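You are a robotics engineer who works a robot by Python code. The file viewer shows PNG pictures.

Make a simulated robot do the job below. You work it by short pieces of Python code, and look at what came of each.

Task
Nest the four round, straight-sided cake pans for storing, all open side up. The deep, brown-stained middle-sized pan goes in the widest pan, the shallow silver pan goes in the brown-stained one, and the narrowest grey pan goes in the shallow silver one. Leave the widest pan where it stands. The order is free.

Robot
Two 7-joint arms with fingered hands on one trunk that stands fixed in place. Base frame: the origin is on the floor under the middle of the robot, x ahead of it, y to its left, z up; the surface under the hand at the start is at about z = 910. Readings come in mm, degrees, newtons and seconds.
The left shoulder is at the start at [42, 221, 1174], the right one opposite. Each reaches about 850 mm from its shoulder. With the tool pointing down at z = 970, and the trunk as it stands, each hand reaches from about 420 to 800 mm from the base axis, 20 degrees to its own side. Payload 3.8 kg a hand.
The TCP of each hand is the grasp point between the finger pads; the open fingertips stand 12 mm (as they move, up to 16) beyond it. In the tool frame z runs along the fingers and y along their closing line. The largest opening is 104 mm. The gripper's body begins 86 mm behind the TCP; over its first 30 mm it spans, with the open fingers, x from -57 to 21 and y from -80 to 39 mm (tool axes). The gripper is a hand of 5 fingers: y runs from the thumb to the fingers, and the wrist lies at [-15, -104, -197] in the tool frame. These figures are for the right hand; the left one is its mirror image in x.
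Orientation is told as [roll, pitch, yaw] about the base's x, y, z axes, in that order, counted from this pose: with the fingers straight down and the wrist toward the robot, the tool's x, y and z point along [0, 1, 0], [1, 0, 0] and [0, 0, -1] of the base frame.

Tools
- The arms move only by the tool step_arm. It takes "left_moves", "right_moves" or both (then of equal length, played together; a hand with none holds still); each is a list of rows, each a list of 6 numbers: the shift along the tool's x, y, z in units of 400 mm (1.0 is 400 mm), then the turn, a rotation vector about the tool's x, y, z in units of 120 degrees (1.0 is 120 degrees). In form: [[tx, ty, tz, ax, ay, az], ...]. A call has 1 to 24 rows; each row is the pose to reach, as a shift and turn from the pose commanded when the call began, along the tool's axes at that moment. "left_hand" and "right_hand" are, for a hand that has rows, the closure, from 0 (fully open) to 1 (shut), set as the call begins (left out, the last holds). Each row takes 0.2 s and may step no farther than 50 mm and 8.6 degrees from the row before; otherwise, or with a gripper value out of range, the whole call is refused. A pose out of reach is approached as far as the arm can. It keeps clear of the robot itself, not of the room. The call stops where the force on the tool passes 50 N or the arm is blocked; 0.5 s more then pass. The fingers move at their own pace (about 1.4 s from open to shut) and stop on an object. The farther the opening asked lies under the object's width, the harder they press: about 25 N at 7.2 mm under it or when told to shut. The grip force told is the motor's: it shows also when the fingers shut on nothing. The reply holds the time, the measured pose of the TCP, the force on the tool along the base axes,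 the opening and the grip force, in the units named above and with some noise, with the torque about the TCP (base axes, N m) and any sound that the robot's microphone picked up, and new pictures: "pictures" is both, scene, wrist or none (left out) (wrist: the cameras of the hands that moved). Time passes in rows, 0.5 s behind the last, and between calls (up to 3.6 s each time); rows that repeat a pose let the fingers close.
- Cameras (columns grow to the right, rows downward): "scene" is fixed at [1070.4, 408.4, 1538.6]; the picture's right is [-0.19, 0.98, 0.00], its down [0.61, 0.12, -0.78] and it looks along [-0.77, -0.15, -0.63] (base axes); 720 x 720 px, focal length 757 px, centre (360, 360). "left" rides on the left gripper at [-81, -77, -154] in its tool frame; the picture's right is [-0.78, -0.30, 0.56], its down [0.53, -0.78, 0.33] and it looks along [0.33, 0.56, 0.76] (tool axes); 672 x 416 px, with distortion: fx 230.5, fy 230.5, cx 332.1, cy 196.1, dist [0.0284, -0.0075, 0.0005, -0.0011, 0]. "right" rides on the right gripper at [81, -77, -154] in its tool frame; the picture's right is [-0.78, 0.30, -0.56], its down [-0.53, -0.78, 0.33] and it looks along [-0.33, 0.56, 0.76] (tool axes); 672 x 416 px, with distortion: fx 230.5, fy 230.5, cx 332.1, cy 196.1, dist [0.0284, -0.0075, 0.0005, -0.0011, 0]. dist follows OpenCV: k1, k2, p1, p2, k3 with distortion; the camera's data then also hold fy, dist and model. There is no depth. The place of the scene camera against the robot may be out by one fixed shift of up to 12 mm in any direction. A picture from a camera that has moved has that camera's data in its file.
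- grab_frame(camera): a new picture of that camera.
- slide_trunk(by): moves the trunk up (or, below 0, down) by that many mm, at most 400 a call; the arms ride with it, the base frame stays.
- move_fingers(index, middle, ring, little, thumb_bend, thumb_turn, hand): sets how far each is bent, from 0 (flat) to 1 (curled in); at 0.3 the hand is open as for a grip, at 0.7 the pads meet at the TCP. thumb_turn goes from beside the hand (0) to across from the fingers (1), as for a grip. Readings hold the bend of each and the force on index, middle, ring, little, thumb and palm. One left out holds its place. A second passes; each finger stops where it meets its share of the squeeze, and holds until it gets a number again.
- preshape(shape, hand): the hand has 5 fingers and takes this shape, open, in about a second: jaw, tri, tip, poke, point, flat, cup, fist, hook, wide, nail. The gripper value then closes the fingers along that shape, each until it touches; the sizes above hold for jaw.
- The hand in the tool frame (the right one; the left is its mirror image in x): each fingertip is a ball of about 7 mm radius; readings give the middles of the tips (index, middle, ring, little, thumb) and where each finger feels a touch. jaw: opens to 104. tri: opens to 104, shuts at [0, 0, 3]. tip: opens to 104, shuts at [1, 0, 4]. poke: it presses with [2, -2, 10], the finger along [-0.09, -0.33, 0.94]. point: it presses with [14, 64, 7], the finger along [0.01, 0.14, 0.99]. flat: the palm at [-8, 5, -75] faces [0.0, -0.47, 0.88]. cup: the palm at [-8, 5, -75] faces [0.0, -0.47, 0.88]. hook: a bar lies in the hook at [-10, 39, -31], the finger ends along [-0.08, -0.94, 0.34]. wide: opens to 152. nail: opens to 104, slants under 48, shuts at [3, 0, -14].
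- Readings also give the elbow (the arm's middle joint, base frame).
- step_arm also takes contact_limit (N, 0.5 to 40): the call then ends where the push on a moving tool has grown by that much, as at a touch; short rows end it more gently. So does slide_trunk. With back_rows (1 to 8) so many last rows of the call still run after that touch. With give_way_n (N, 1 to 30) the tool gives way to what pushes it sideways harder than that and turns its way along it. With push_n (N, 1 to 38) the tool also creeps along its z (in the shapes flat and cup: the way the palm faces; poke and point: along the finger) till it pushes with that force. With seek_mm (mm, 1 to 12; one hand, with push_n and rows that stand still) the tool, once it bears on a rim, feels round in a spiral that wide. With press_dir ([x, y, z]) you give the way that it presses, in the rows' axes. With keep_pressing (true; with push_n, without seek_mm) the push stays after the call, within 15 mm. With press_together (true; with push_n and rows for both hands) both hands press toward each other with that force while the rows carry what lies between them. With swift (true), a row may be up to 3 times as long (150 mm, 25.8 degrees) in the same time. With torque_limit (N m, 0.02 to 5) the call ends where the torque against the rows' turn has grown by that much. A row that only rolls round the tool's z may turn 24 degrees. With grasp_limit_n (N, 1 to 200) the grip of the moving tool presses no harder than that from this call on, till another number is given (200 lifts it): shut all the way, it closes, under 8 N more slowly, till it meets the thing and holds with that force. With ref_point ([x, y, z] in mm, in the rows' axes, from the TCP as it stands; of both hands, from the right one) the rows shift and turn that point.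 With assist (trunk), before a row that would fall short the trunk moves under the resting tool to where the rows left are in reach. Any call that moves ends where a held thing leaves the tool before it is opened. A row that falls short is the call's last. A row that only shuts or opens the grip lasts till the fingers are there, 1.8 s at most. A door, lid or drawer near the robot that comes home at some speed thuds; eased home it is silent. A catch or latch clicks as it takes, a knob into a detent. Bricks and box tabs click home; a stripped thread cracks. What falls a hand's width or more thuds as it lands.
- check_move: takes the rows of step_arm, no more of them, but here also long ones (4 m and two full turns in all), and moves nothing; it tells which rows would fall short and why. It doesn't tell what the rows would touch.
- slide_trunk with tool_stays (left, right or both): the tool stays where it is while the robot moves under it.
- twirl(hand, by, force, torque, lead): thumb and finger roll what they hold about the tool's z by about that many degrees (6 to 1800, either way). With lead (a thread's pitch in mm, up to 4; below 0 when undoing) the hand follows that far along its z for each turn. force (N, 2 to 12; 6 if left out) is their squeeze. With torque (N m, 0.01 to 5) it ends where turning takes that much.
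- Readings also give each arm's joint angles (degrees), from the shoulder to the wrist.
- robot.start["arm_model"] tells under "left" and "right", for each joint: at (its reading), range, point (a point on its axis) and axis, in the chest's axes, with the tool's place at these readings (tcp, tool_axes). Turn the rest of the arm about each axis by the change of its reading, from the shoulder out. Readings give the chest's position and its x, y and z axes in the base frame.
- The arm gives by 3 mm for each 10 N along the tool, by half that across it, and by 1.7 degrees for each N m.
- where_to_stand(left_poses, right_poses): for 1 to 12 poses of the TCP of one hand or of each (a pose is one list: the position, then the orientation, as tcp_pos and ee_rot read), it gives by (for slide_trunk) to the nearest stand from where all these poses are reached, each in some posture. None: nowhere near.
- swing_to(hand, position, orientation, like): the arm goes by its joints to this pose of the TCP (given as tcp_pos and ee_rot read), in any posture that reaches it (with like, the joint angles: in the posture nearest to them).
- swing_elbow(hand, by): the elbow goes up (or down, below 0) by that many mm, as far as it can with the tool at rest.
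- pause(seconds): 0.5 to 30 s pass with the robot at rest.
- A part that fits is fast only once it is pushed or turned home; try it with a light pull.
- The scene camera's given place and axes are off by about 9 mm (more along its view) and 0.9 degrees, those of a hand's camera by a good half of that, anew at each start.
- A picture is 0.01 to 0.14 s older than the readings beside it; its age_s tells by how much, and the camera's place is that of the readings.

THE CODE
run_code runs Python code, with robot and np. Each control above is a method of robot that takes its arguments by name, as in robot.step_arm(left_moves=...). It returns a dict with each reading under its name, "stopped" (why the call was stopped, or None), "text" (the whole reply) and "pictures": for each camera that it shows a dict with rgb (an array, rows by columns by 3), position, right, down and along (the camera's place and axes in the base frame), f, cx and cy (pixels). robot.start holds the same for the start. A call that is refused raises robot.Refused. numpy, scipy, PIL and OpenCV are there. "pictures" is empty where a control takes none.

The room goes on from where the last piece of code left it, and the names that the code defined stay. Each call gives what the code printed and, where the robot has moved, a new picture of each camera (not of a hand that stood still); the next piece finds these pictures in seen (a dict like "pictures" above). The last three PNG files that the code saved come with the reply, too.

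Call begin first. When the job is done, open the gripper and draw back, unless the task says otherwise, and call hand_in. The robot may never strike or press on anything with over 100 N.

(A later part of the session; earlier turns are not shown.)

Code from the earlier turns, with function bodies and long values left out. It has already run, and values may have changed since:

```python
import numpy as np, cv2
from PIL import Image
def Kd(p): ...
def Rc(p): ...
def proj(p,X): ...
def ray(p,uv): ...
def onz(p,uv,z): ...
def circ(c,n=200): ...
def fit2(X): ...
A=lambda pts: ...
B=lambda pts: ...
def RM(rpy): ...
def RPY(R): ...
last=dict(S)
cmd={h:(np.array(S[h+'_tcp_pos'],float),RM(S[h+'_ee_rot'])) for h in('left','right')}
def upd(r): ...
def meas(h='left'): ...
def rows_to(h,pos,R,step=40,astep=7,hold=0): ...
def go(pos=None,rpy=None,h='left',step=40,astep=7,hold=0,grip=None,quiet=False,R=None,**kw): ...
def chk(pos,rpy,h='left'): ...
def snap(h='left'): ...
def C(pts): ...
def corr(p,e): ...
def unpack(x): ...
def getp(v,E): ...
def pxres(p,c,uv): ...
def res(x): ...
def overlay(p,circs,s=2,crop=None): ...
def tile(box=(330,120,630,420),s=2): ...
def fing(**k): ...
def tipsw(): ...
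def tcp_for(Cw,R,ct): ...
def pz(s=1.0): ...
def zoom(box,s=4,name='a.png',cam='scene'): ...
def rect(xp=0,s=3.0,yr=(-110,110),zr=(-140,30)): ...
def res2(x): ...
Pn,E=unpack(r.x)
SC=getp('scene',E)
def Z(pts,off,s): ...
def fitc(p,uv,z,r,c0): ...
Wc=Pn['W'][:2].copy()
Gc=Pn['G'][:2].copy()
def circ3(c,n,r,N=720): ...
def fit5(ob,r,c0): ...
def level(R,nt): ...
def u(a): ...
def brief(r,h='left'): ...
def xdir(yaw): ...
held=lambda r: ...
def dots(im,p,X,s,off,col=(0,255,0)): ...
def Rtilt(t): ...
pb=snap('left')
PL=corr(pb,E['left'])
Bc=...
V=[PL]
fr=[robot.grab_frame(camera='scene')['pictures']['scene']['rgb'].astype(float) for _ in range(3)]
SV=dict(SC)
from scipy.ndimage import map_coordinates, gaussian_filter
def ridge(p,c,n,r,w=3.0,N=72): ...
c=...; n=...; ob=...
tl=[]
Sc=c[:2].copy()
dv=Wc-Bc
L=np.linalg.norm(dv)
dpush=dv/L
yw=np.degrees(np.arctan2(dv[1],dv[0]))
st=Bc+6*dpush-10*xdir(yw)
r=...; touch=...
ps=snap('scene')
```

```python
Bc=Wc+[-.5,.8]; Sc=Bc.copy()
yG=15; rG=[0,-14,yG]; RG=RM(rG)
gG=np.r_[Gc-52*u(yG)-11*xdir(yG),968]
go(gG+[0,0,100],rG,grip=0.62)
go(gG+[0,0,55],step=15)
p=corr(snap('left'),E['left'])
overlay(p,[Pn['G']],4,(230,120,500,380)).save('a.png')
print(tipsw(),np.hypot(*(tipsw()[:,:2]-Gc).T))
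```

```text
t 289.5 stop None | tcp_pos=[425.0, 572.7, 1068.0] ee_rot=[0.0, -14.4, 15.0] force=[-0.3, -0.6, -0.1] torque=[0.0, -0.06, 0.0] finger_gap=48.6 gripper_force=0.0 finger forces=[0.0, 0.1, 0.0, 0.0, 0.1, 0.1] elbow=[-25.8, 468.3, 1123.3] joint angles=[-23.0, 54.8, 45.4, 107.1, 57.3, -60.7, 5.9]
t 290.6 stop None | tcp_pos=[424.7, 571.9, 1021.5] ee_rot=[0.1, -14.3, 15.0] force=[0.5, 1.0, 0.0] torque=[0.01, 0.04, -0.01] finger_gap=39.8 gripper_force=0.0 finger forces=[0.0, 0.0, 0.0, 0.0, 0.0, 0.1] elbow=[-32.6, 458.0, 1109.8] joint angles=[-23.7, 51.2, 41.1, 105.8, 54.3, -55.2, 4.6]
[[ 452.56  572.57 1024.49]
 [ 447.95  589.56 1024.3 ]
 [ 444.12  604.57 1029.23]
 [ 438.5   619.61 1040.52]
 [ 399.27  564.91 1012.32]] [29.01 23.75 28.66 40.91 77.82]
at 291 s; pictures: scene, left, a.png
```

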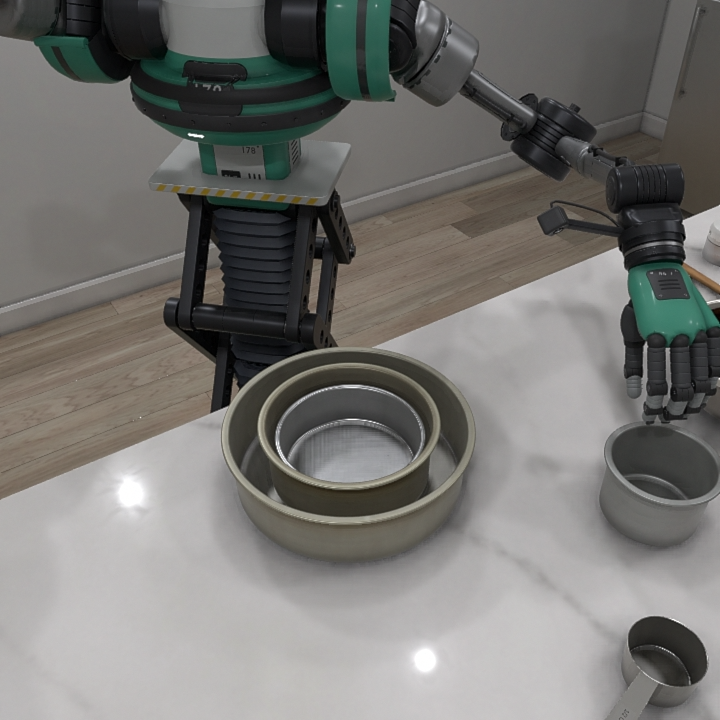

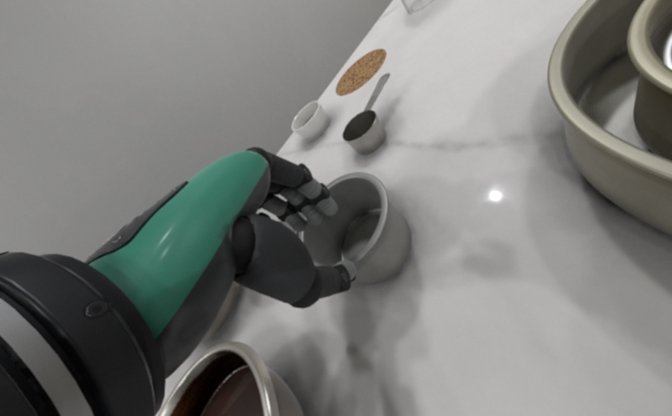

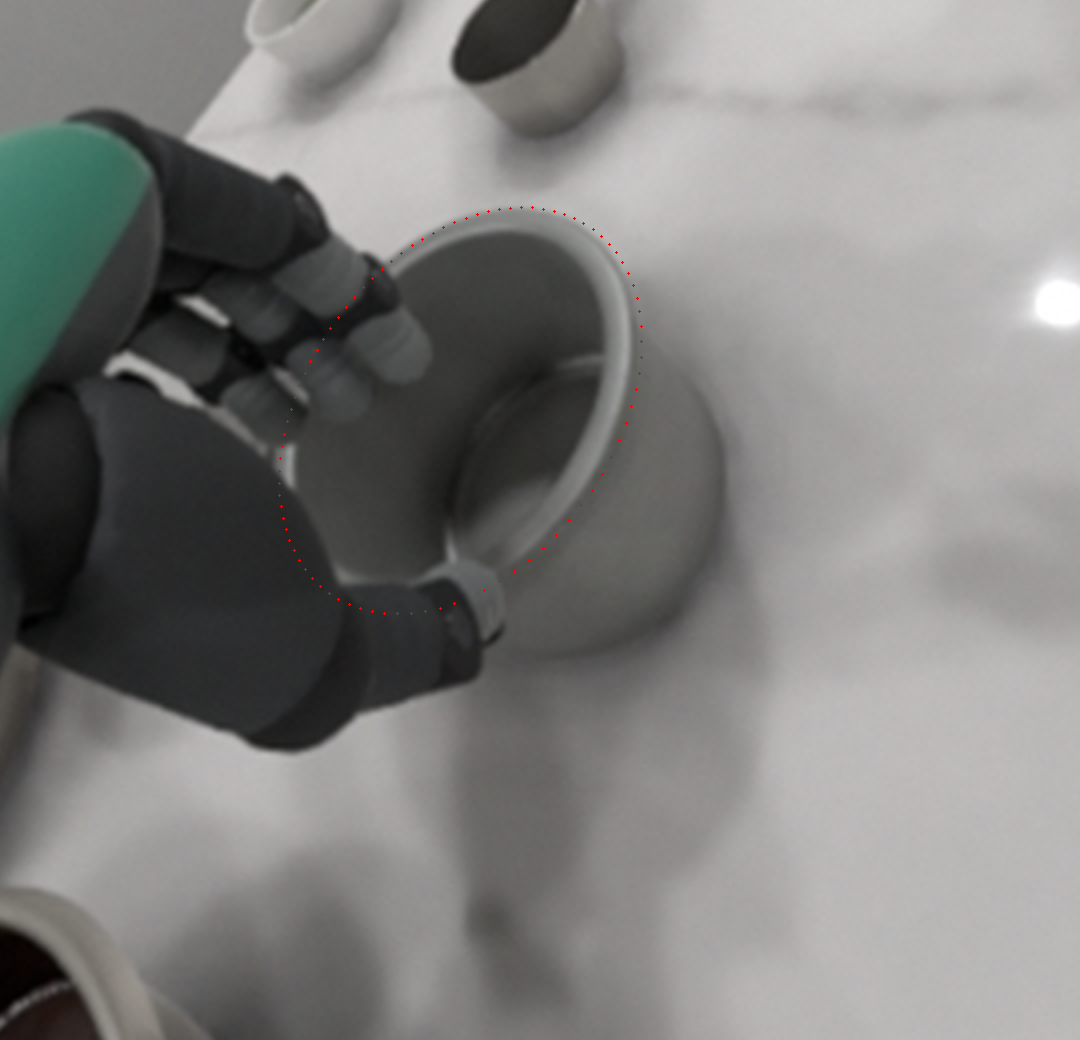

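```python
gG[2]=965; gG[:2]+=1.0*u(yG)
r=go(gG,step=6,contact_limit=3)
if not r['stopped']:
    go(grip=0.8,hold=3,quiet=True)
    go(grip=1.0,hold=5); pz(1.5)
    g0=meas()[0]
    if last['left_finger forces'][4]>8:
        go(cmd['left'][0]+[0,0,25],step=3); pz(1.5)
        pa=snap('left'); pz(3); pb=snap('left'); ps=snap('scene')
        Image.fromarray(np.hstack([pa['rgb'][100:330,230:430],pb['rgb'][100:330,230:430]])).resize((2000,1150),Image.LANCZOS).save('a.png')
        Image.fromarray(ps['rgb'][370:570,560:720]).resize((960,1200),Image.LANCZOS).save('b.png')
```

```text
t 293.9 stop None | tcp_pos=[423.8, 573.7, 965.9] ee_rot=[0.1, -14.4, 15.0] force=[0.3, -0.1, 0.0] torque=[0.0, -0.03, 0.0] finger_gap=39.8 gripper_force=0.0 finger forces=[0.0, 0.0, 0.0, 0.1, 0.0, 0.0] elbow=[-35.1, 446.3, 1093.7] joint angles=[-23.6, 47.7, 35.8, 102.2, 51.8, -48.2, 2.1]
t 298.0 stop None | tcp_pos=[422.7, 574.4, 964.2] ee_rot=[0.1, -14.3, 15.0] force=[0.1, 1.1, -0.1] torque=[-0.05, 0.01, -0.01] finger_gap=1.4 gripper_force=17.6 finger forces=[8.3, 2.6, 2.3, 0.1, 14.3, 0.1] elbow=[-39.4, 450.6, 1093.1] joint angles=[-23.5, 47.7, 35.7, 102.0, 51.9, -48.1, 2.0]
   >> left_touch: [[-8.5, 4.2, 3.4], [10.3, -1.7, 1.6], [27.8, -0.4, -1.0], -, [-1.3, -2.0, 3.3]]
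pos [422.6, 574.4, 964.1] meanF [0.23, -0.07, 0.1] tq [-0.04, 0.02, 0.02] F [10.2, 3.6, 2.3, 0.2, 16.6, 0.0] tips [[-5.1, 7.8, 3.5], [11.2, 2.8, 2.2], [27.1, 4.3, 1.0], [41.8, 14.6, -11.9], [-1.2, -6.6, 1.6]]
   >> left_touch: [[-7.0, 5.5, 3.0], [10.8, -2.1, 0.8], [28.6, -1.6, -1.1], -, [-0.6, -2.0, 2.5]]
t 302.0 stop None | tcp_pos=[423.0, 572.9, 988.4] ee_rot=[0.2, -14.3, 14.9] force=[-0.3, -0.4, -1.9] torque=[-0.03, 0.03, 0.02] finger_gap=2.3 gripper_force=25.1 finger forces=[12.7, 8.1, 1.7, 0.7, 22.7, 0.1] elbow=[-35.4, 453.8, 1100.9] joint angles=[-23.6, 48.9, 38.0, 103.8, 52.7, -51.3, 3.0]
   >> left_touch: [[-3.9, 4.4, 2.4], [8.1, -1.6, 1.2], [29.2, -2.3, 0.0], [45.3, 7.3, -12.9], [2.1, -2.0, 3.2]]
pos [422.9, 573.0, 988.2] meanF [-0.02, -0.06, -1.22] tq [-0.01, 0.05, -0.01] F [18.0, 4.9, 2.4, 2.6, 24.0, 0.0] tips [[-6.0, 7.2, 2.3], [8.9, 1.3, 2.0], [26.4, 2.4, -0.5], [40.5, 9.0, -12.1], [-0.8, -8.0, 2.1]]
   >> left_touch: [[-7.6, 4.7, 2.4], [8.7, -2.9, 1.3], [28.2, -0.7, -0.1], [43.3, 6.8, -12.5], [0.1, -3.2, 3.6]]
pos [422.9, 573.0, 988.2] meanF [-0.11, -0.06, -1.22] tq [-0.03, 0.05, 0.01] F [19.4, 4.5, 1.6, 3.5, 24.2, 0.0] tips [[-7.3, 6.1, 2.9], [10.8, 1.2, 1.0], [26.4, 2.4, -0.5], [41.4, 9.8, -11.3], [-0.8, -8.0, 2.1]]
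   >> left_touch: [[-8.7, 3.1, 2.8], [11.1, -3.3, 0.8], [29.0, -2.0, 0.1], [43.0, 6.4, -12.5], [0.3, -4.2, 3.5]]
at 308 s; pictures: scene, left, a.png, b.png
```

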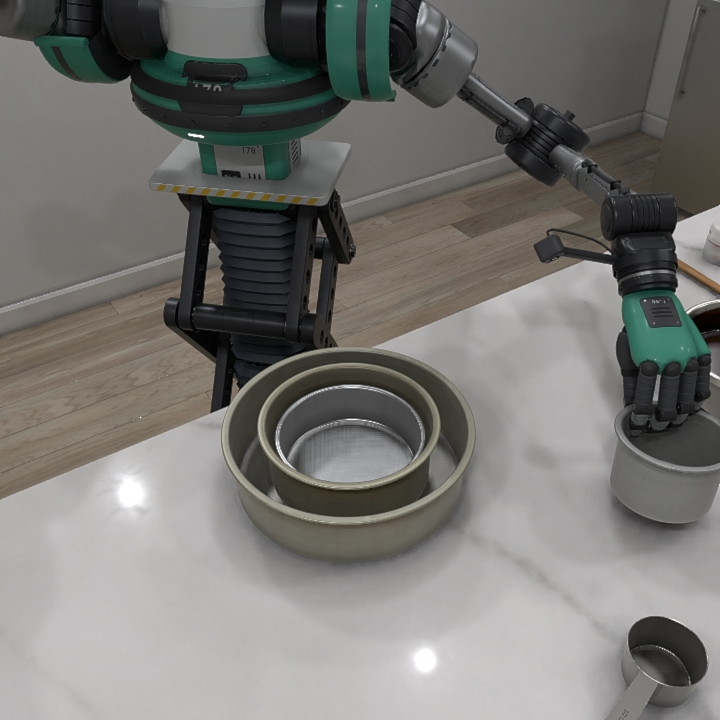

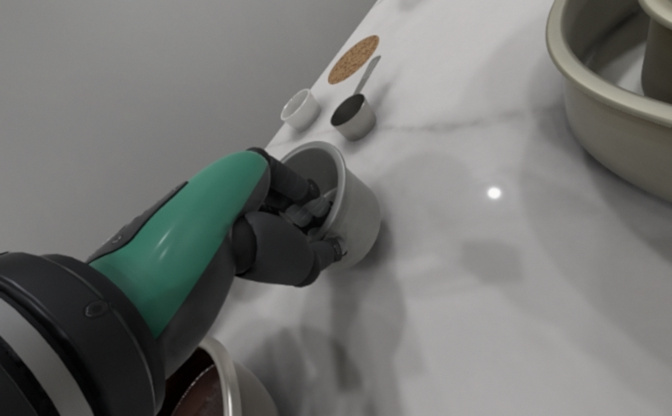

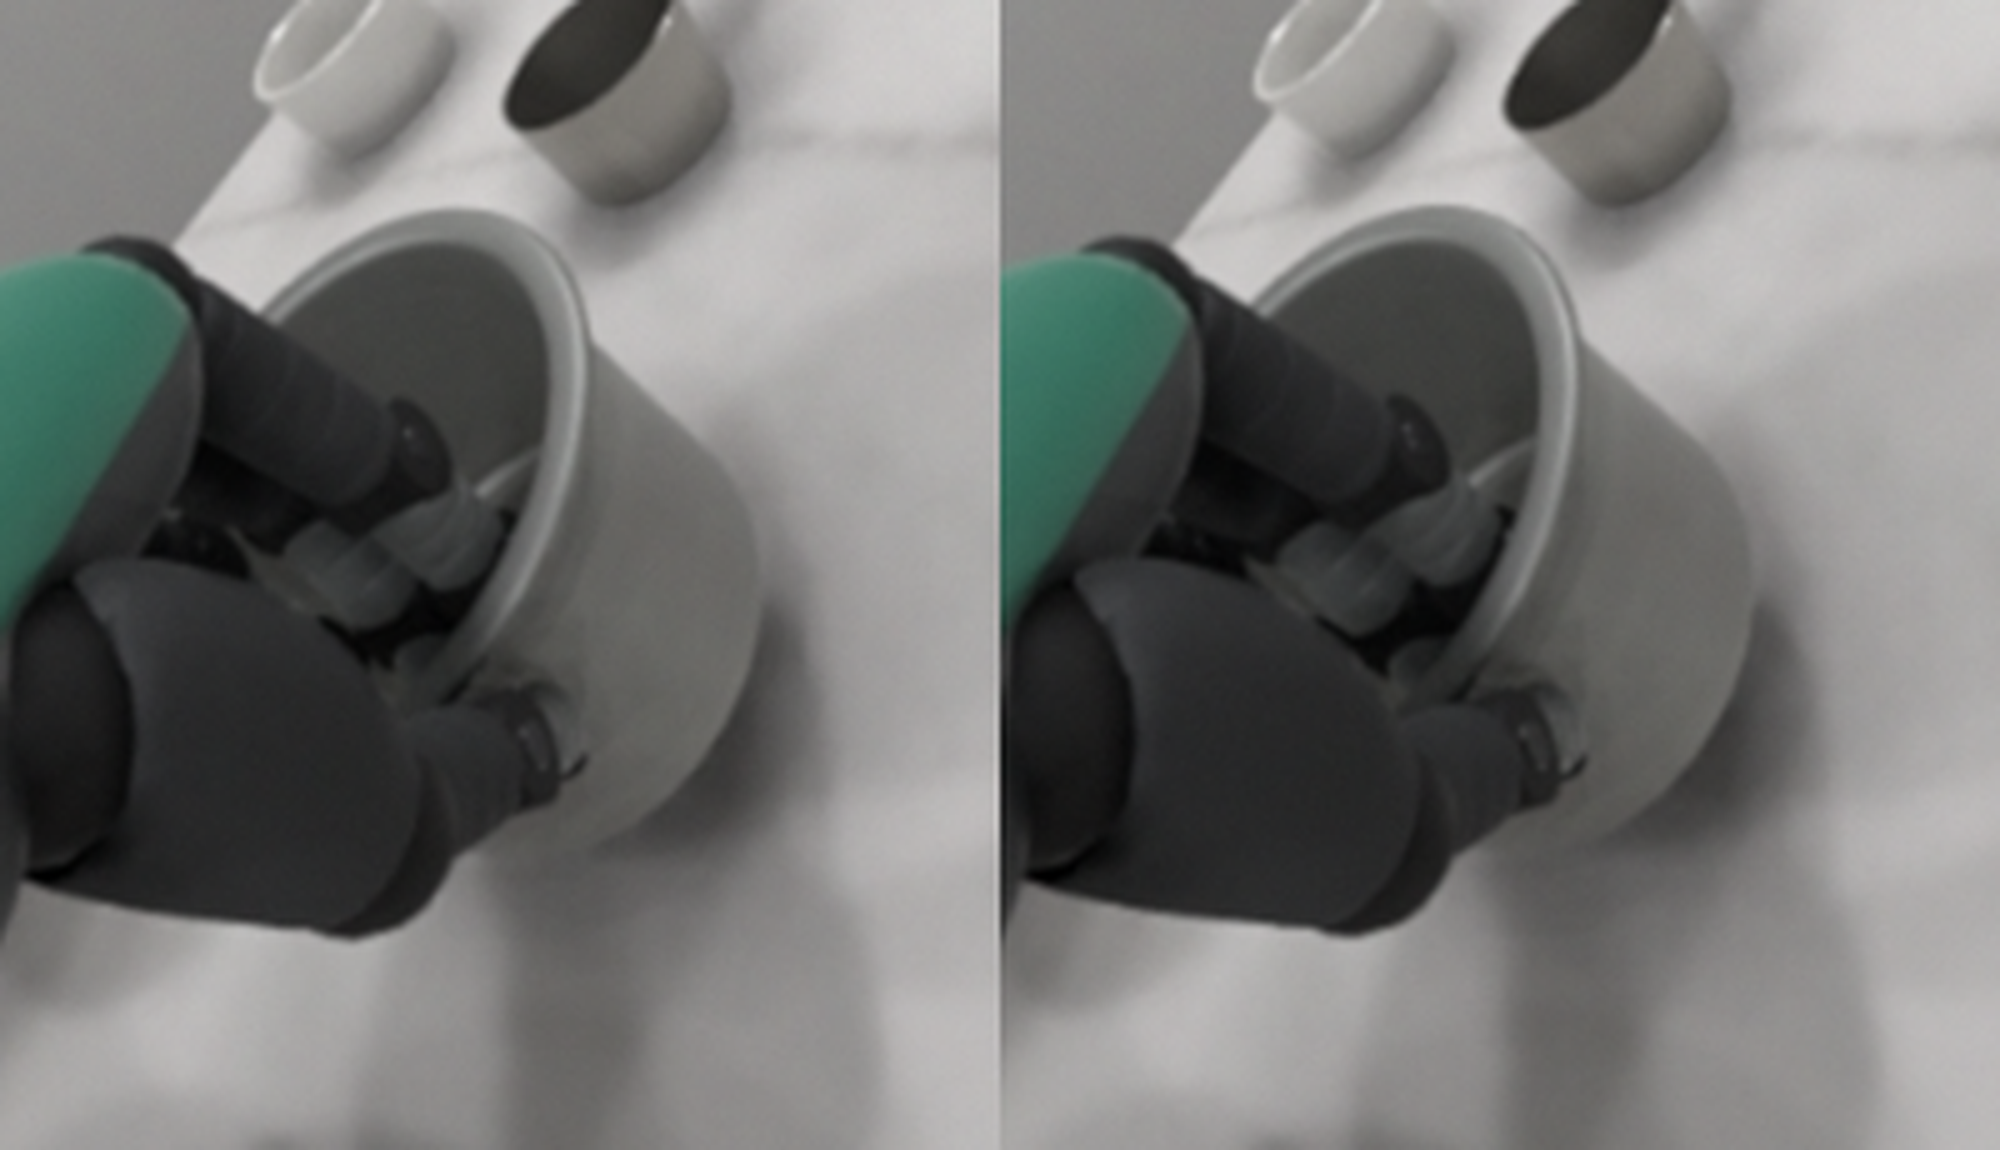

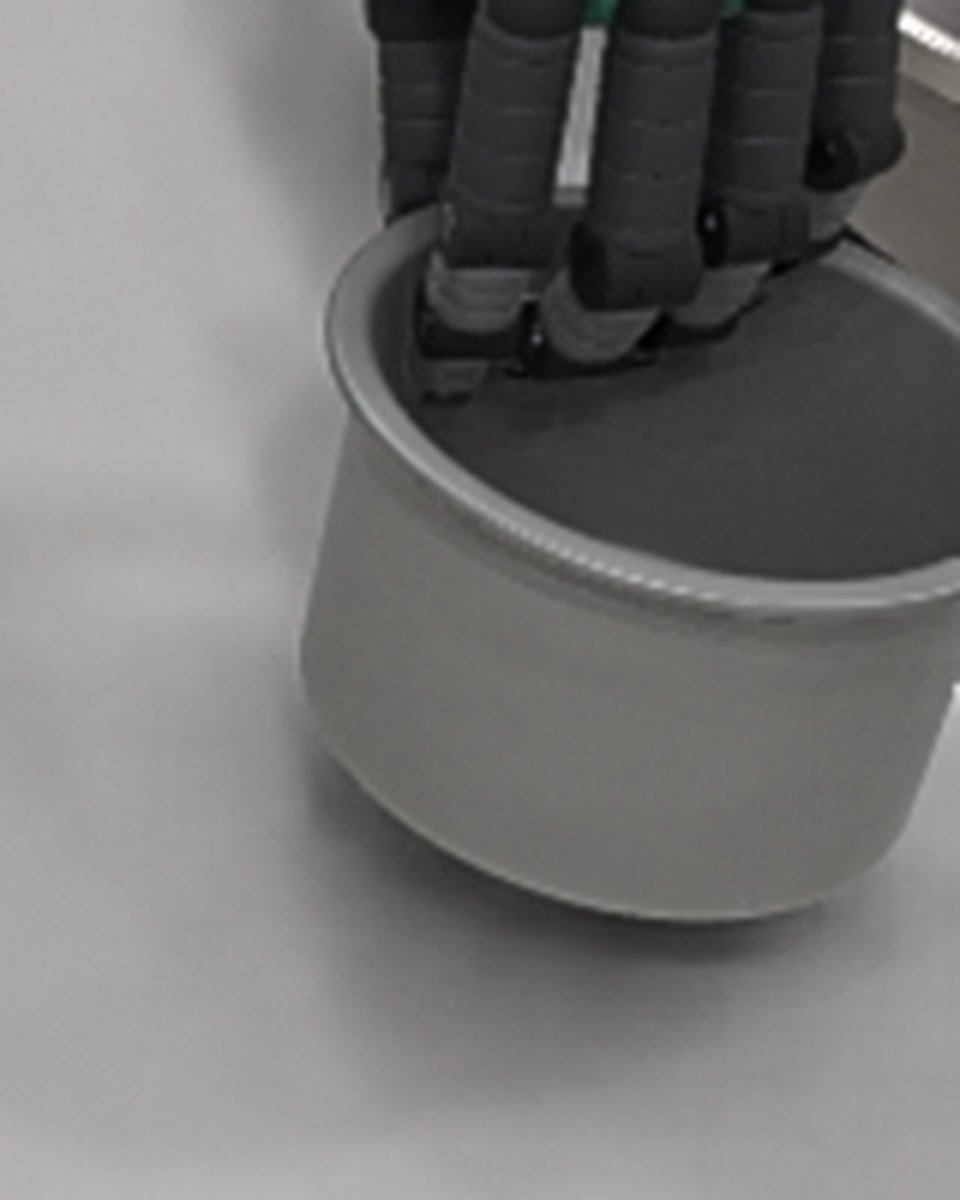

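```python
ctr=np.array([18,54,-7.]); 
r=go(cmd['left'][0]+[0,0,85],step=10)
yG2=-30; RG2=RM([0,-14,yG2])
if held(r): r=go(tcp_for([*(Sc+10*u(yG2)),1092],RG2,ctr),R=RG2,step=15,astep=2.5)
pb=snap('left'); ps=snap('scene')
Image.fromarray(pb['rgb'][100:330,230:430]).resize((1000,1150),Image.LANCZOS).save('a.png')
Image.fromarray(ps['rgb'][270:470,250:450]).resize((1200,1200),Image.LANCZOS).save('b.png')
```

```text
t 310.3 stop None | tcp_pos=[423.3, 572.6, 1071.5] ee_rot=[0.2, -14.3, 14.9] force=[-0.2, -0.1, -1.4] torque=[-0.03, 0.06, -0.02] finger_gap=0.5 gripper_force=25.1 finger forces=[20.5, 3.7, 1.7, 4.7, 25.3, 0.0] elbow=[-22.4, 472.5, 1124.3] joint angles=[-22.8, 54.8, 46.0, 107.3, 57.4, -61.7, 5.8]
   >> left_touch: [[-8.9, 3.1, 3.3], [9.8, -3.0, 1.3], [28.7, -1.4, 0.3], [44.6, 4.9, -12.6], [1.0, -4.0, 2.9]]
t 314.7 stop None | tcp_pos=[432.9, 277.0, 1069.5] ee_rot=[0.1, -14.2, -30.1] force=[-0.3, -0.9, -1.3] torque=[0.01, 0.07, 0.03] finger_gap=1.1 gripper_force=24.4 finger forces=[17.7, 3.1, 0.8, 6.2, 22.9, 0.0] elbow=[17.2, 491.4, 1157.4] joint angles=[-13.9, 65.3, 18.9, 128.1, 73.6, -54.4, -2.4]
   >> left_touch: [[-9.1, 5.4, 4.6], [10.2, -3.0, 1.1], [28.5, -2.8, 0.8], [44.1, 2.8, -13.4], [2.2, -4.0, 3.1]]
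at 316 s; pictures: scene, left, a.png, b.png
```

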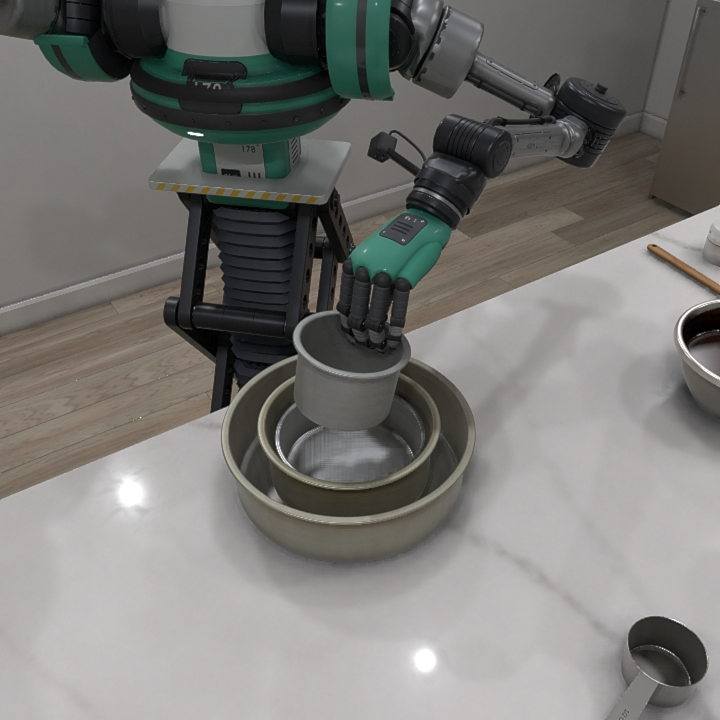

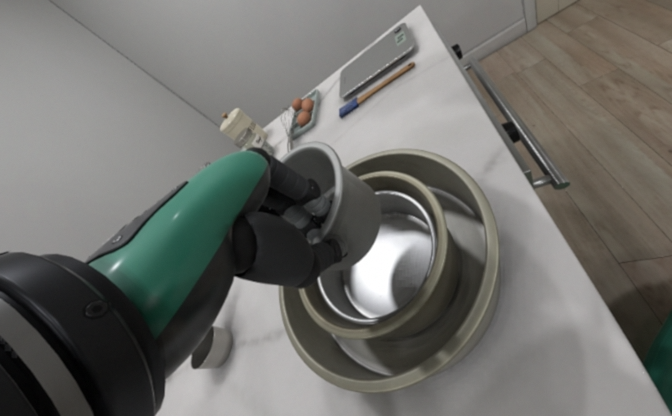

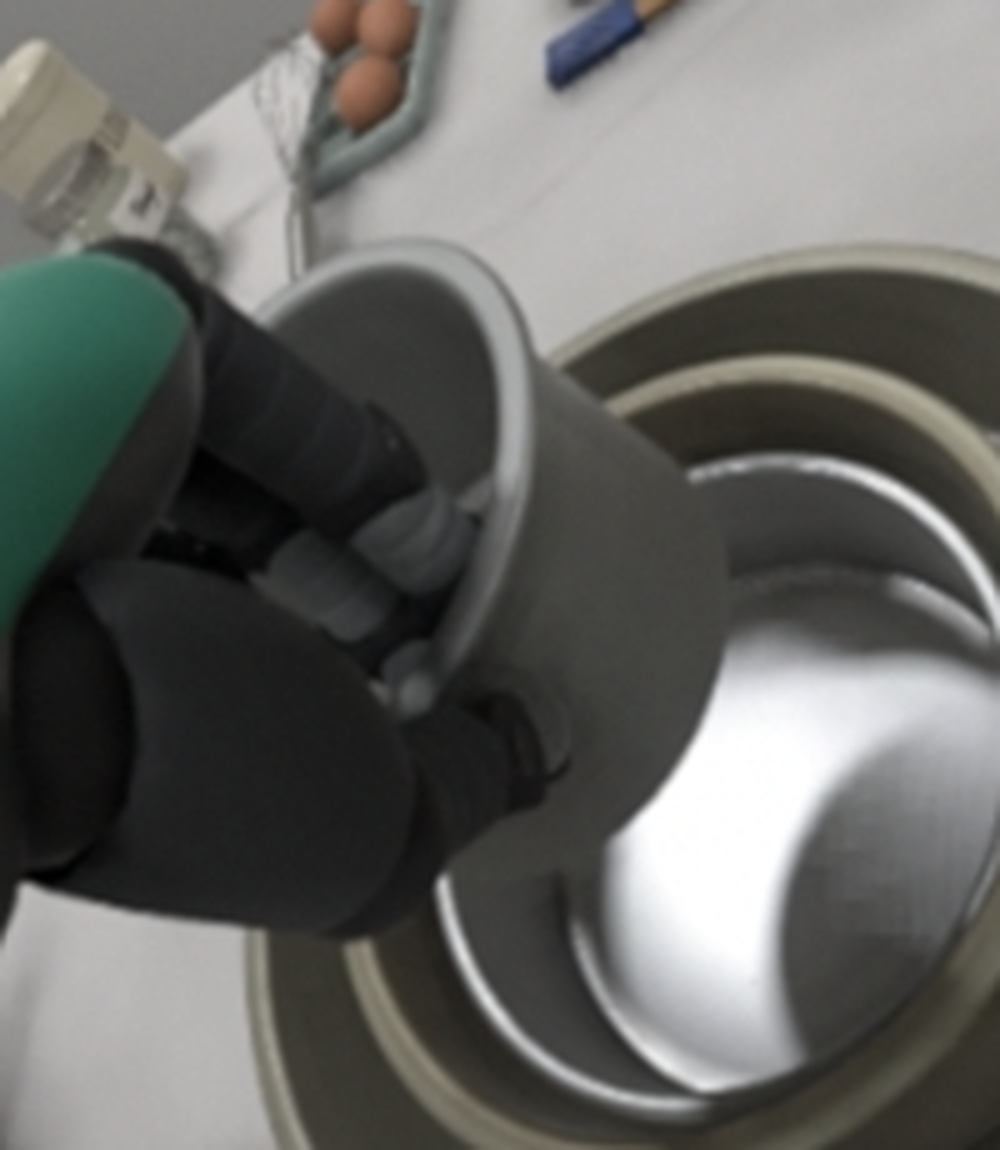

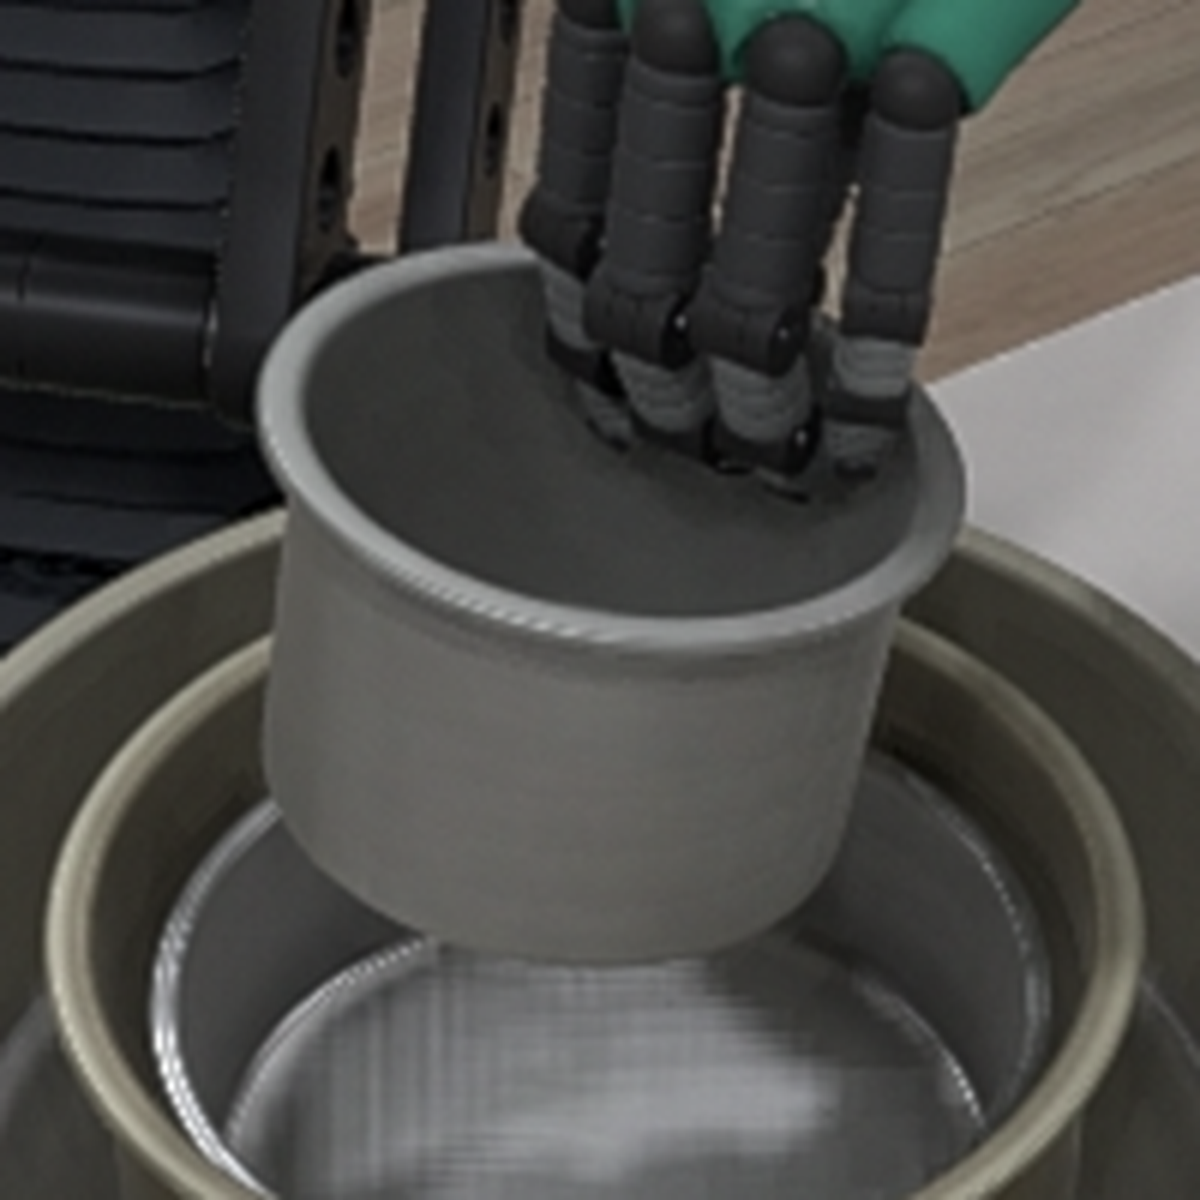

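```python
c,n,e=fit5([(SC,Z([(254,405),(490,241),(968,500),(690,662),(320,292),(400,587),(890,603)],[250,270],6)),
 (corr(pb,E['left']),Z([(415,238),(537,420),(280,295),(500,280),(490,620)],[230,100],5))],58.9,[488,265,1090])
pos,R=meas(); ctr=R.T@(c-pos); nt=R.T@n; print(c,n,np.degrees(np.arccos(n[2])),e,'tool',ctr,nt)
RL=level(cmd['left'][1],nt); print(RPY(RL))
v=RL@ctr; dG=v[:2]/np.linalg.norm(v[:2]); print(v,dG)
tg=Sc+11*dG
if np.degrees(np.arccos(n[2]))<16 and e<2:
    r=go(tcp_for([*tg,1080],RL,ctr),R=RL,step=6,astep=2)
    if held(r): r=go(tcp_for([*tg,1020],RL,ctr),R=RL,step=6,contact_limit=2.5)
    pb=snap('left'); ps=snap('scene'); pos,R=meas()
    im=overlay(corr(pb,E['left']),[],4,(230,60,530,360)); dots(im,corr(pb,E['left']),circ3(pos+R@ctr,R@nt,58.9,60),4,[230,60]); im.save('a.png')
    im=overlay(corr(ps,E['scene']),[],4,(210,290,490,560)); dots(im,SC,circ3(pos+R@ctr,R@nt,58.9,60),4,[210,290]); im.save('b.png')
```

```text
[ 478.06  276.56 1095.74] [-0.03  0.09  1.  ] 5.587438384267166 2.545598979042292 tool [ 22.19  44.82 -15.65] [ 0.07  0.18 -0.98]
[  3.91 -10.22 -30.82]
[46.07 -2.94 24.81] [ 1.   -0.06]
at 316 s; pictures: none, as the robot has not moved
```

```python
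r=pz(0.5)
pb=robot.grab_frame(camera='left')['pictures']['left']; ps=robot.grab_frame(camera='scene')['pictures']['scene']; pos,R=meas()
im=overlay(corr(pb,E['left']),[],5,(230,100,430,330)); dots(im,corr(pb,E['left']),circ3(pos+R@ctr,R@nt,58.9,60),5,[230,100]); im.save('a.png')
im=overlay(corr(ps,E['scene']),[],6,(250,270,450,470)); dots(im,SC,circ3(pos+R@ctr,R@nt,58.9,60),6,[250,270]); im.save('b.png')
```

```text
pos [432.7, 277.2, 1069.5] meanF [-0.04, 0.61, -1.0] tq [0.02, 0.1, 0.0] F [22.8, 2.2, 2.8, 6.1, 27.7, 0.0] tips [[-8.1, 6.6, 3.8], [10.3, 1.2, 0.7], [27.0, 0.5, -0.1], [41.2, 6.3, -11.9], [-0.4, -8.4, 3.4]]
   >> left_touch: [[-10.9, 3.8, 2.3], [10.6, -3.8, 0.3], [28.2, -4.3, 0.5], [43.5, 2.1, -11.8], [0.6, -4.8, 2.7]]
at 316 s; pictures: scene, a.png, b.png
```

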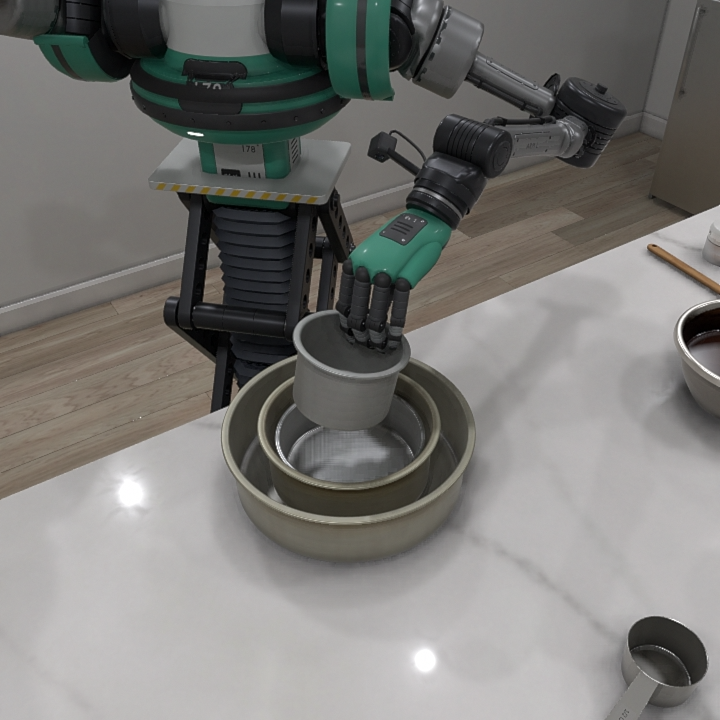

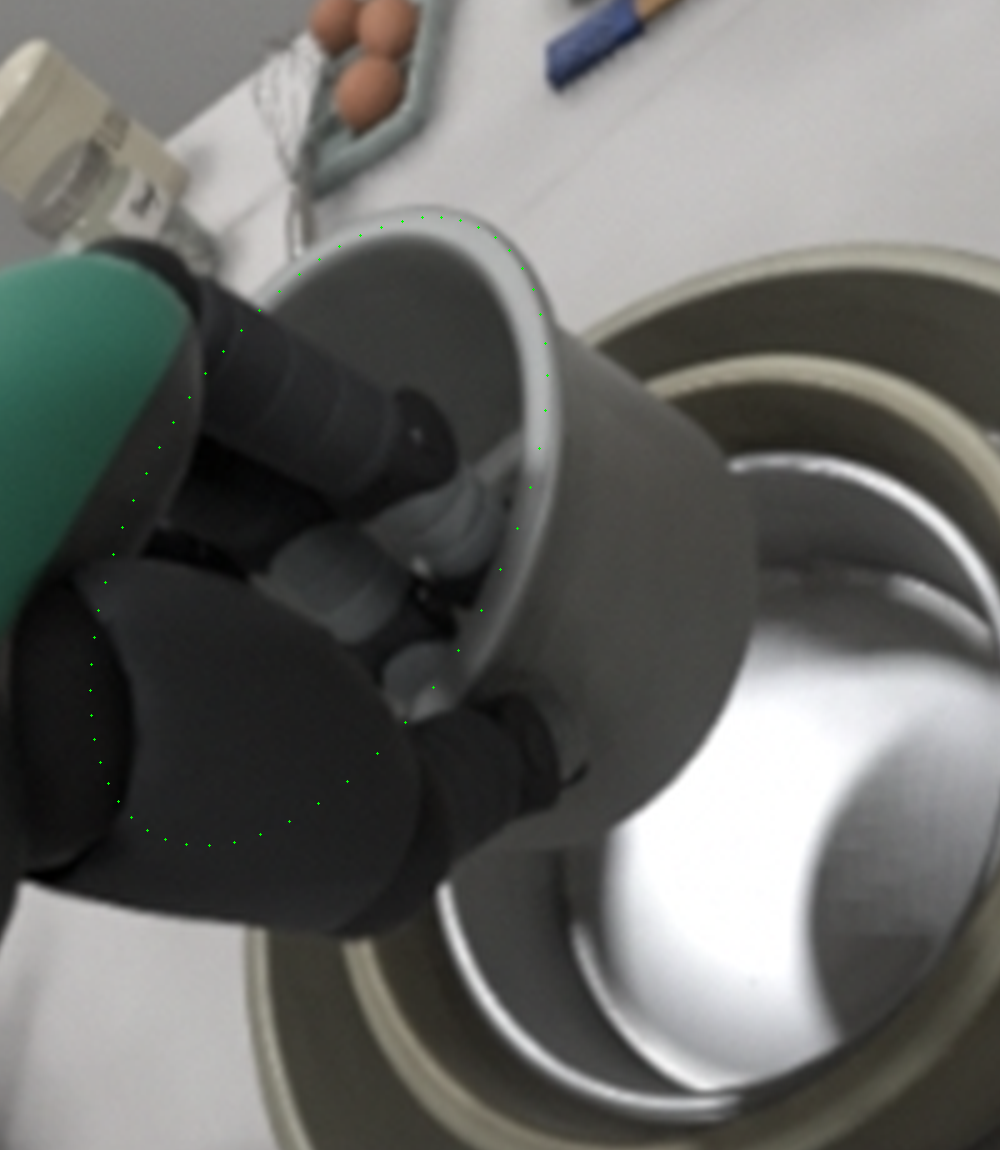

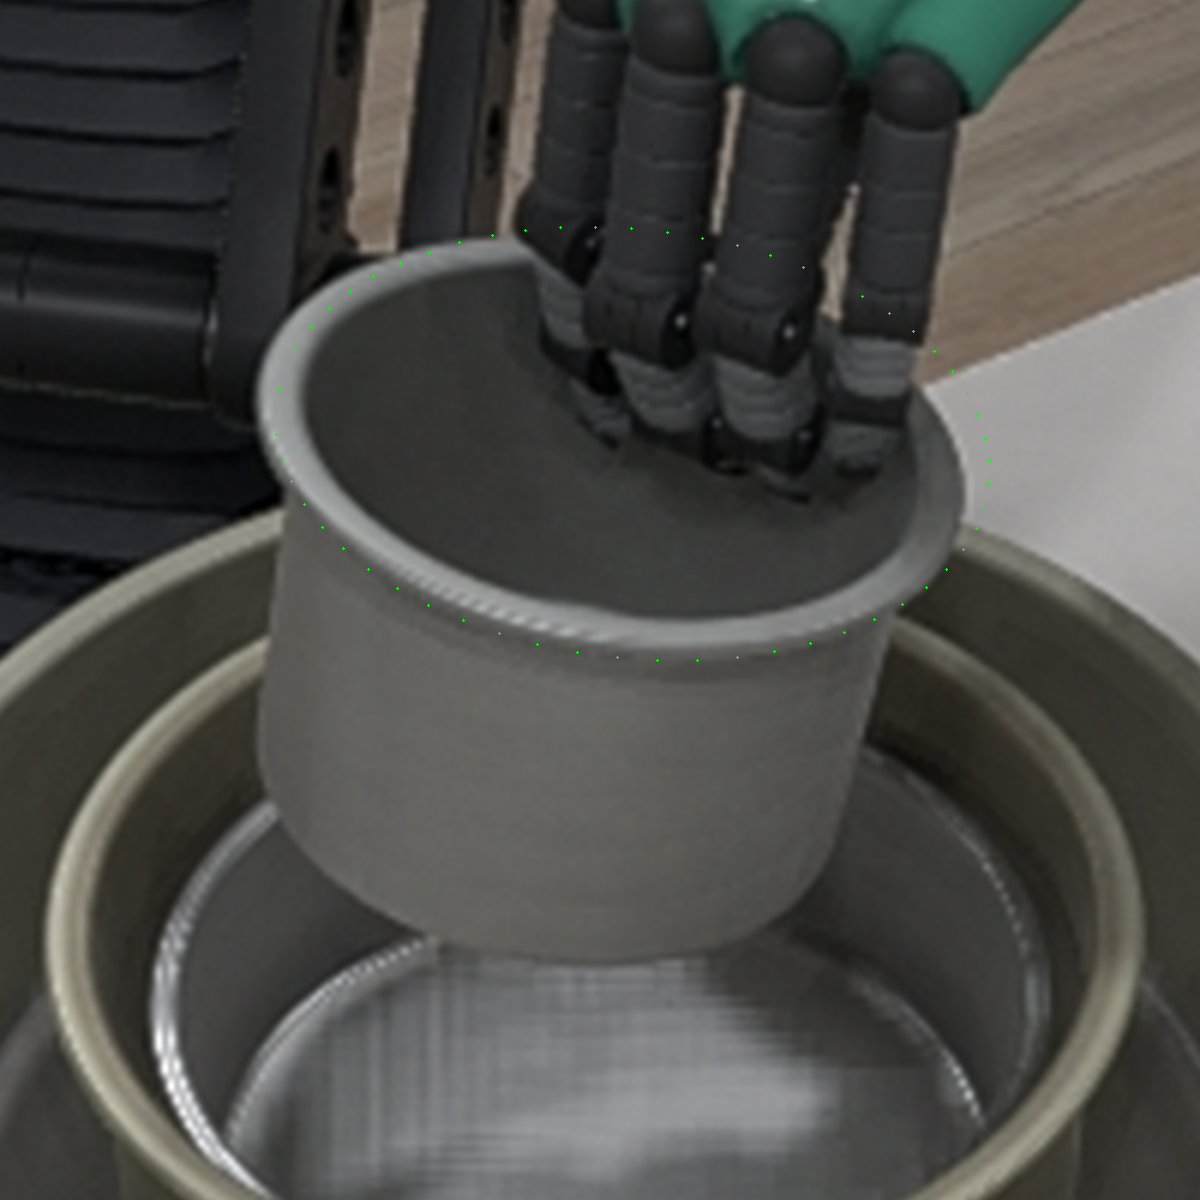

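```python
c,n,e=fit5([(SC,Z([(255,400),(490,236),(966,500),(690,660),(320,288),(400,585),(890,603)],[250,270],6)),
 (corr(pb,E['left']),Z([(428,205),(563,410),(285,276),(525,255),(510,635)],[230,100],5))],58.9,[488,265,1090])
pos,R=meas(); ctr=R.T@(c-pos); nt=R.T@n; print(c,n,np.degrees(np.arccos(n[2])),e,'tool',ctr,nt)
RL=level(cmd['left'][1],nt); print(RPY(RL))
v=RL@ctr; dG=v[:2]/np.linalg.norm(v[:2]); print(v,dG)
tg=Sc+11*dG
if np.degrees(np.arccos(n[2]))<16 and e<1.8:
    r=go(tcp_for([*tg,1080],RL,ctr),R=RL,step=6,astep=2)
    if held(r): r=go(tcp_for([*tg,1020],RL,ctr),R=RL,step=6,contact_limit=2.5)
    pb=snap('left'); ps=snap('scene'); pos,R=meas()
    im=overlay(corr(pb,E['left']),[],4,(230,60,530,360)); dots(im,corr(pb,E['left']),circ3(pos+R@ctr,R@nt,58.9,60),4,[230,60]); im.save('a.png')
    im=overlay(corr(ps,E['scene']),[],4,(210,290,490,560)); dots(im,SC,circ3(pos+R@ctr,R@nt,58.9,60),4,[210,290]); im.save('b.png')
```

```text
[ 476.81  273.55 1093.76] [-0.07  0.16  0.99] 9.730111302666096 0.9389380462077009 tool [ 18.96  44.74 -13.63] [ 0.1   0.11 -0.99]
[  5.88  -6.47 -31.05]
[45.6  -7.06 20.45] [ 0.99 -0.15]
t 317.7 stop None | tcp_pos=[444.3, 276.0, 1057.8] ee_rot=[5.7, -6.4, -31.2] force=[0.0, 0.0, -1.8] torque=[0.0, 0.07, 0.0] finger_gap=0.3 gripper_force=25.3 finger forces=[15.6, 2.9, 1.1, 4.1, 22.3, 0.0] elbow=[53.2, 505.2, 1214.2] joint angles=[4.0, 78.4, -2.7, 126.3, 70.1, -53.4, 6.3]
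   >> left_touch: [[-7.2, 5.3, 3.0], [9.0, -3.5, 2.0], [29.7, -4.3, -1.1], [44.8, 0.9, -10.8], [3.4, -4.0, 3.4]]
t 320.4 stop None | tcp_pos=[443.5, 275.5, 999.1] ee_rot=[5.7, -6.5, -31.3] force=[0.1, 0.2, -1.8] torque=[0.01, 0.07, 0.0] finger_gap=0.2 gripper_force=24.4 finger forces=[18.9, 2.0, 2.1, 5.3, 24.2, 0.1] elbow=[47.2, 501.1, 1187.0] joint angles=[0.2, 74.0, -7.8, 124.0, 61.9, -48.0, 5.4]
   >> left_touch: [[-9.4, 4.6, 3.0], [10.0, -4.0, 2.6], [29.1, -4.4, -0.2], [44.3, 1.5, -12.5], [2.1, -3.2, 2.3]]
at 321 s; pictures: scene, left, a.png, b.png
```

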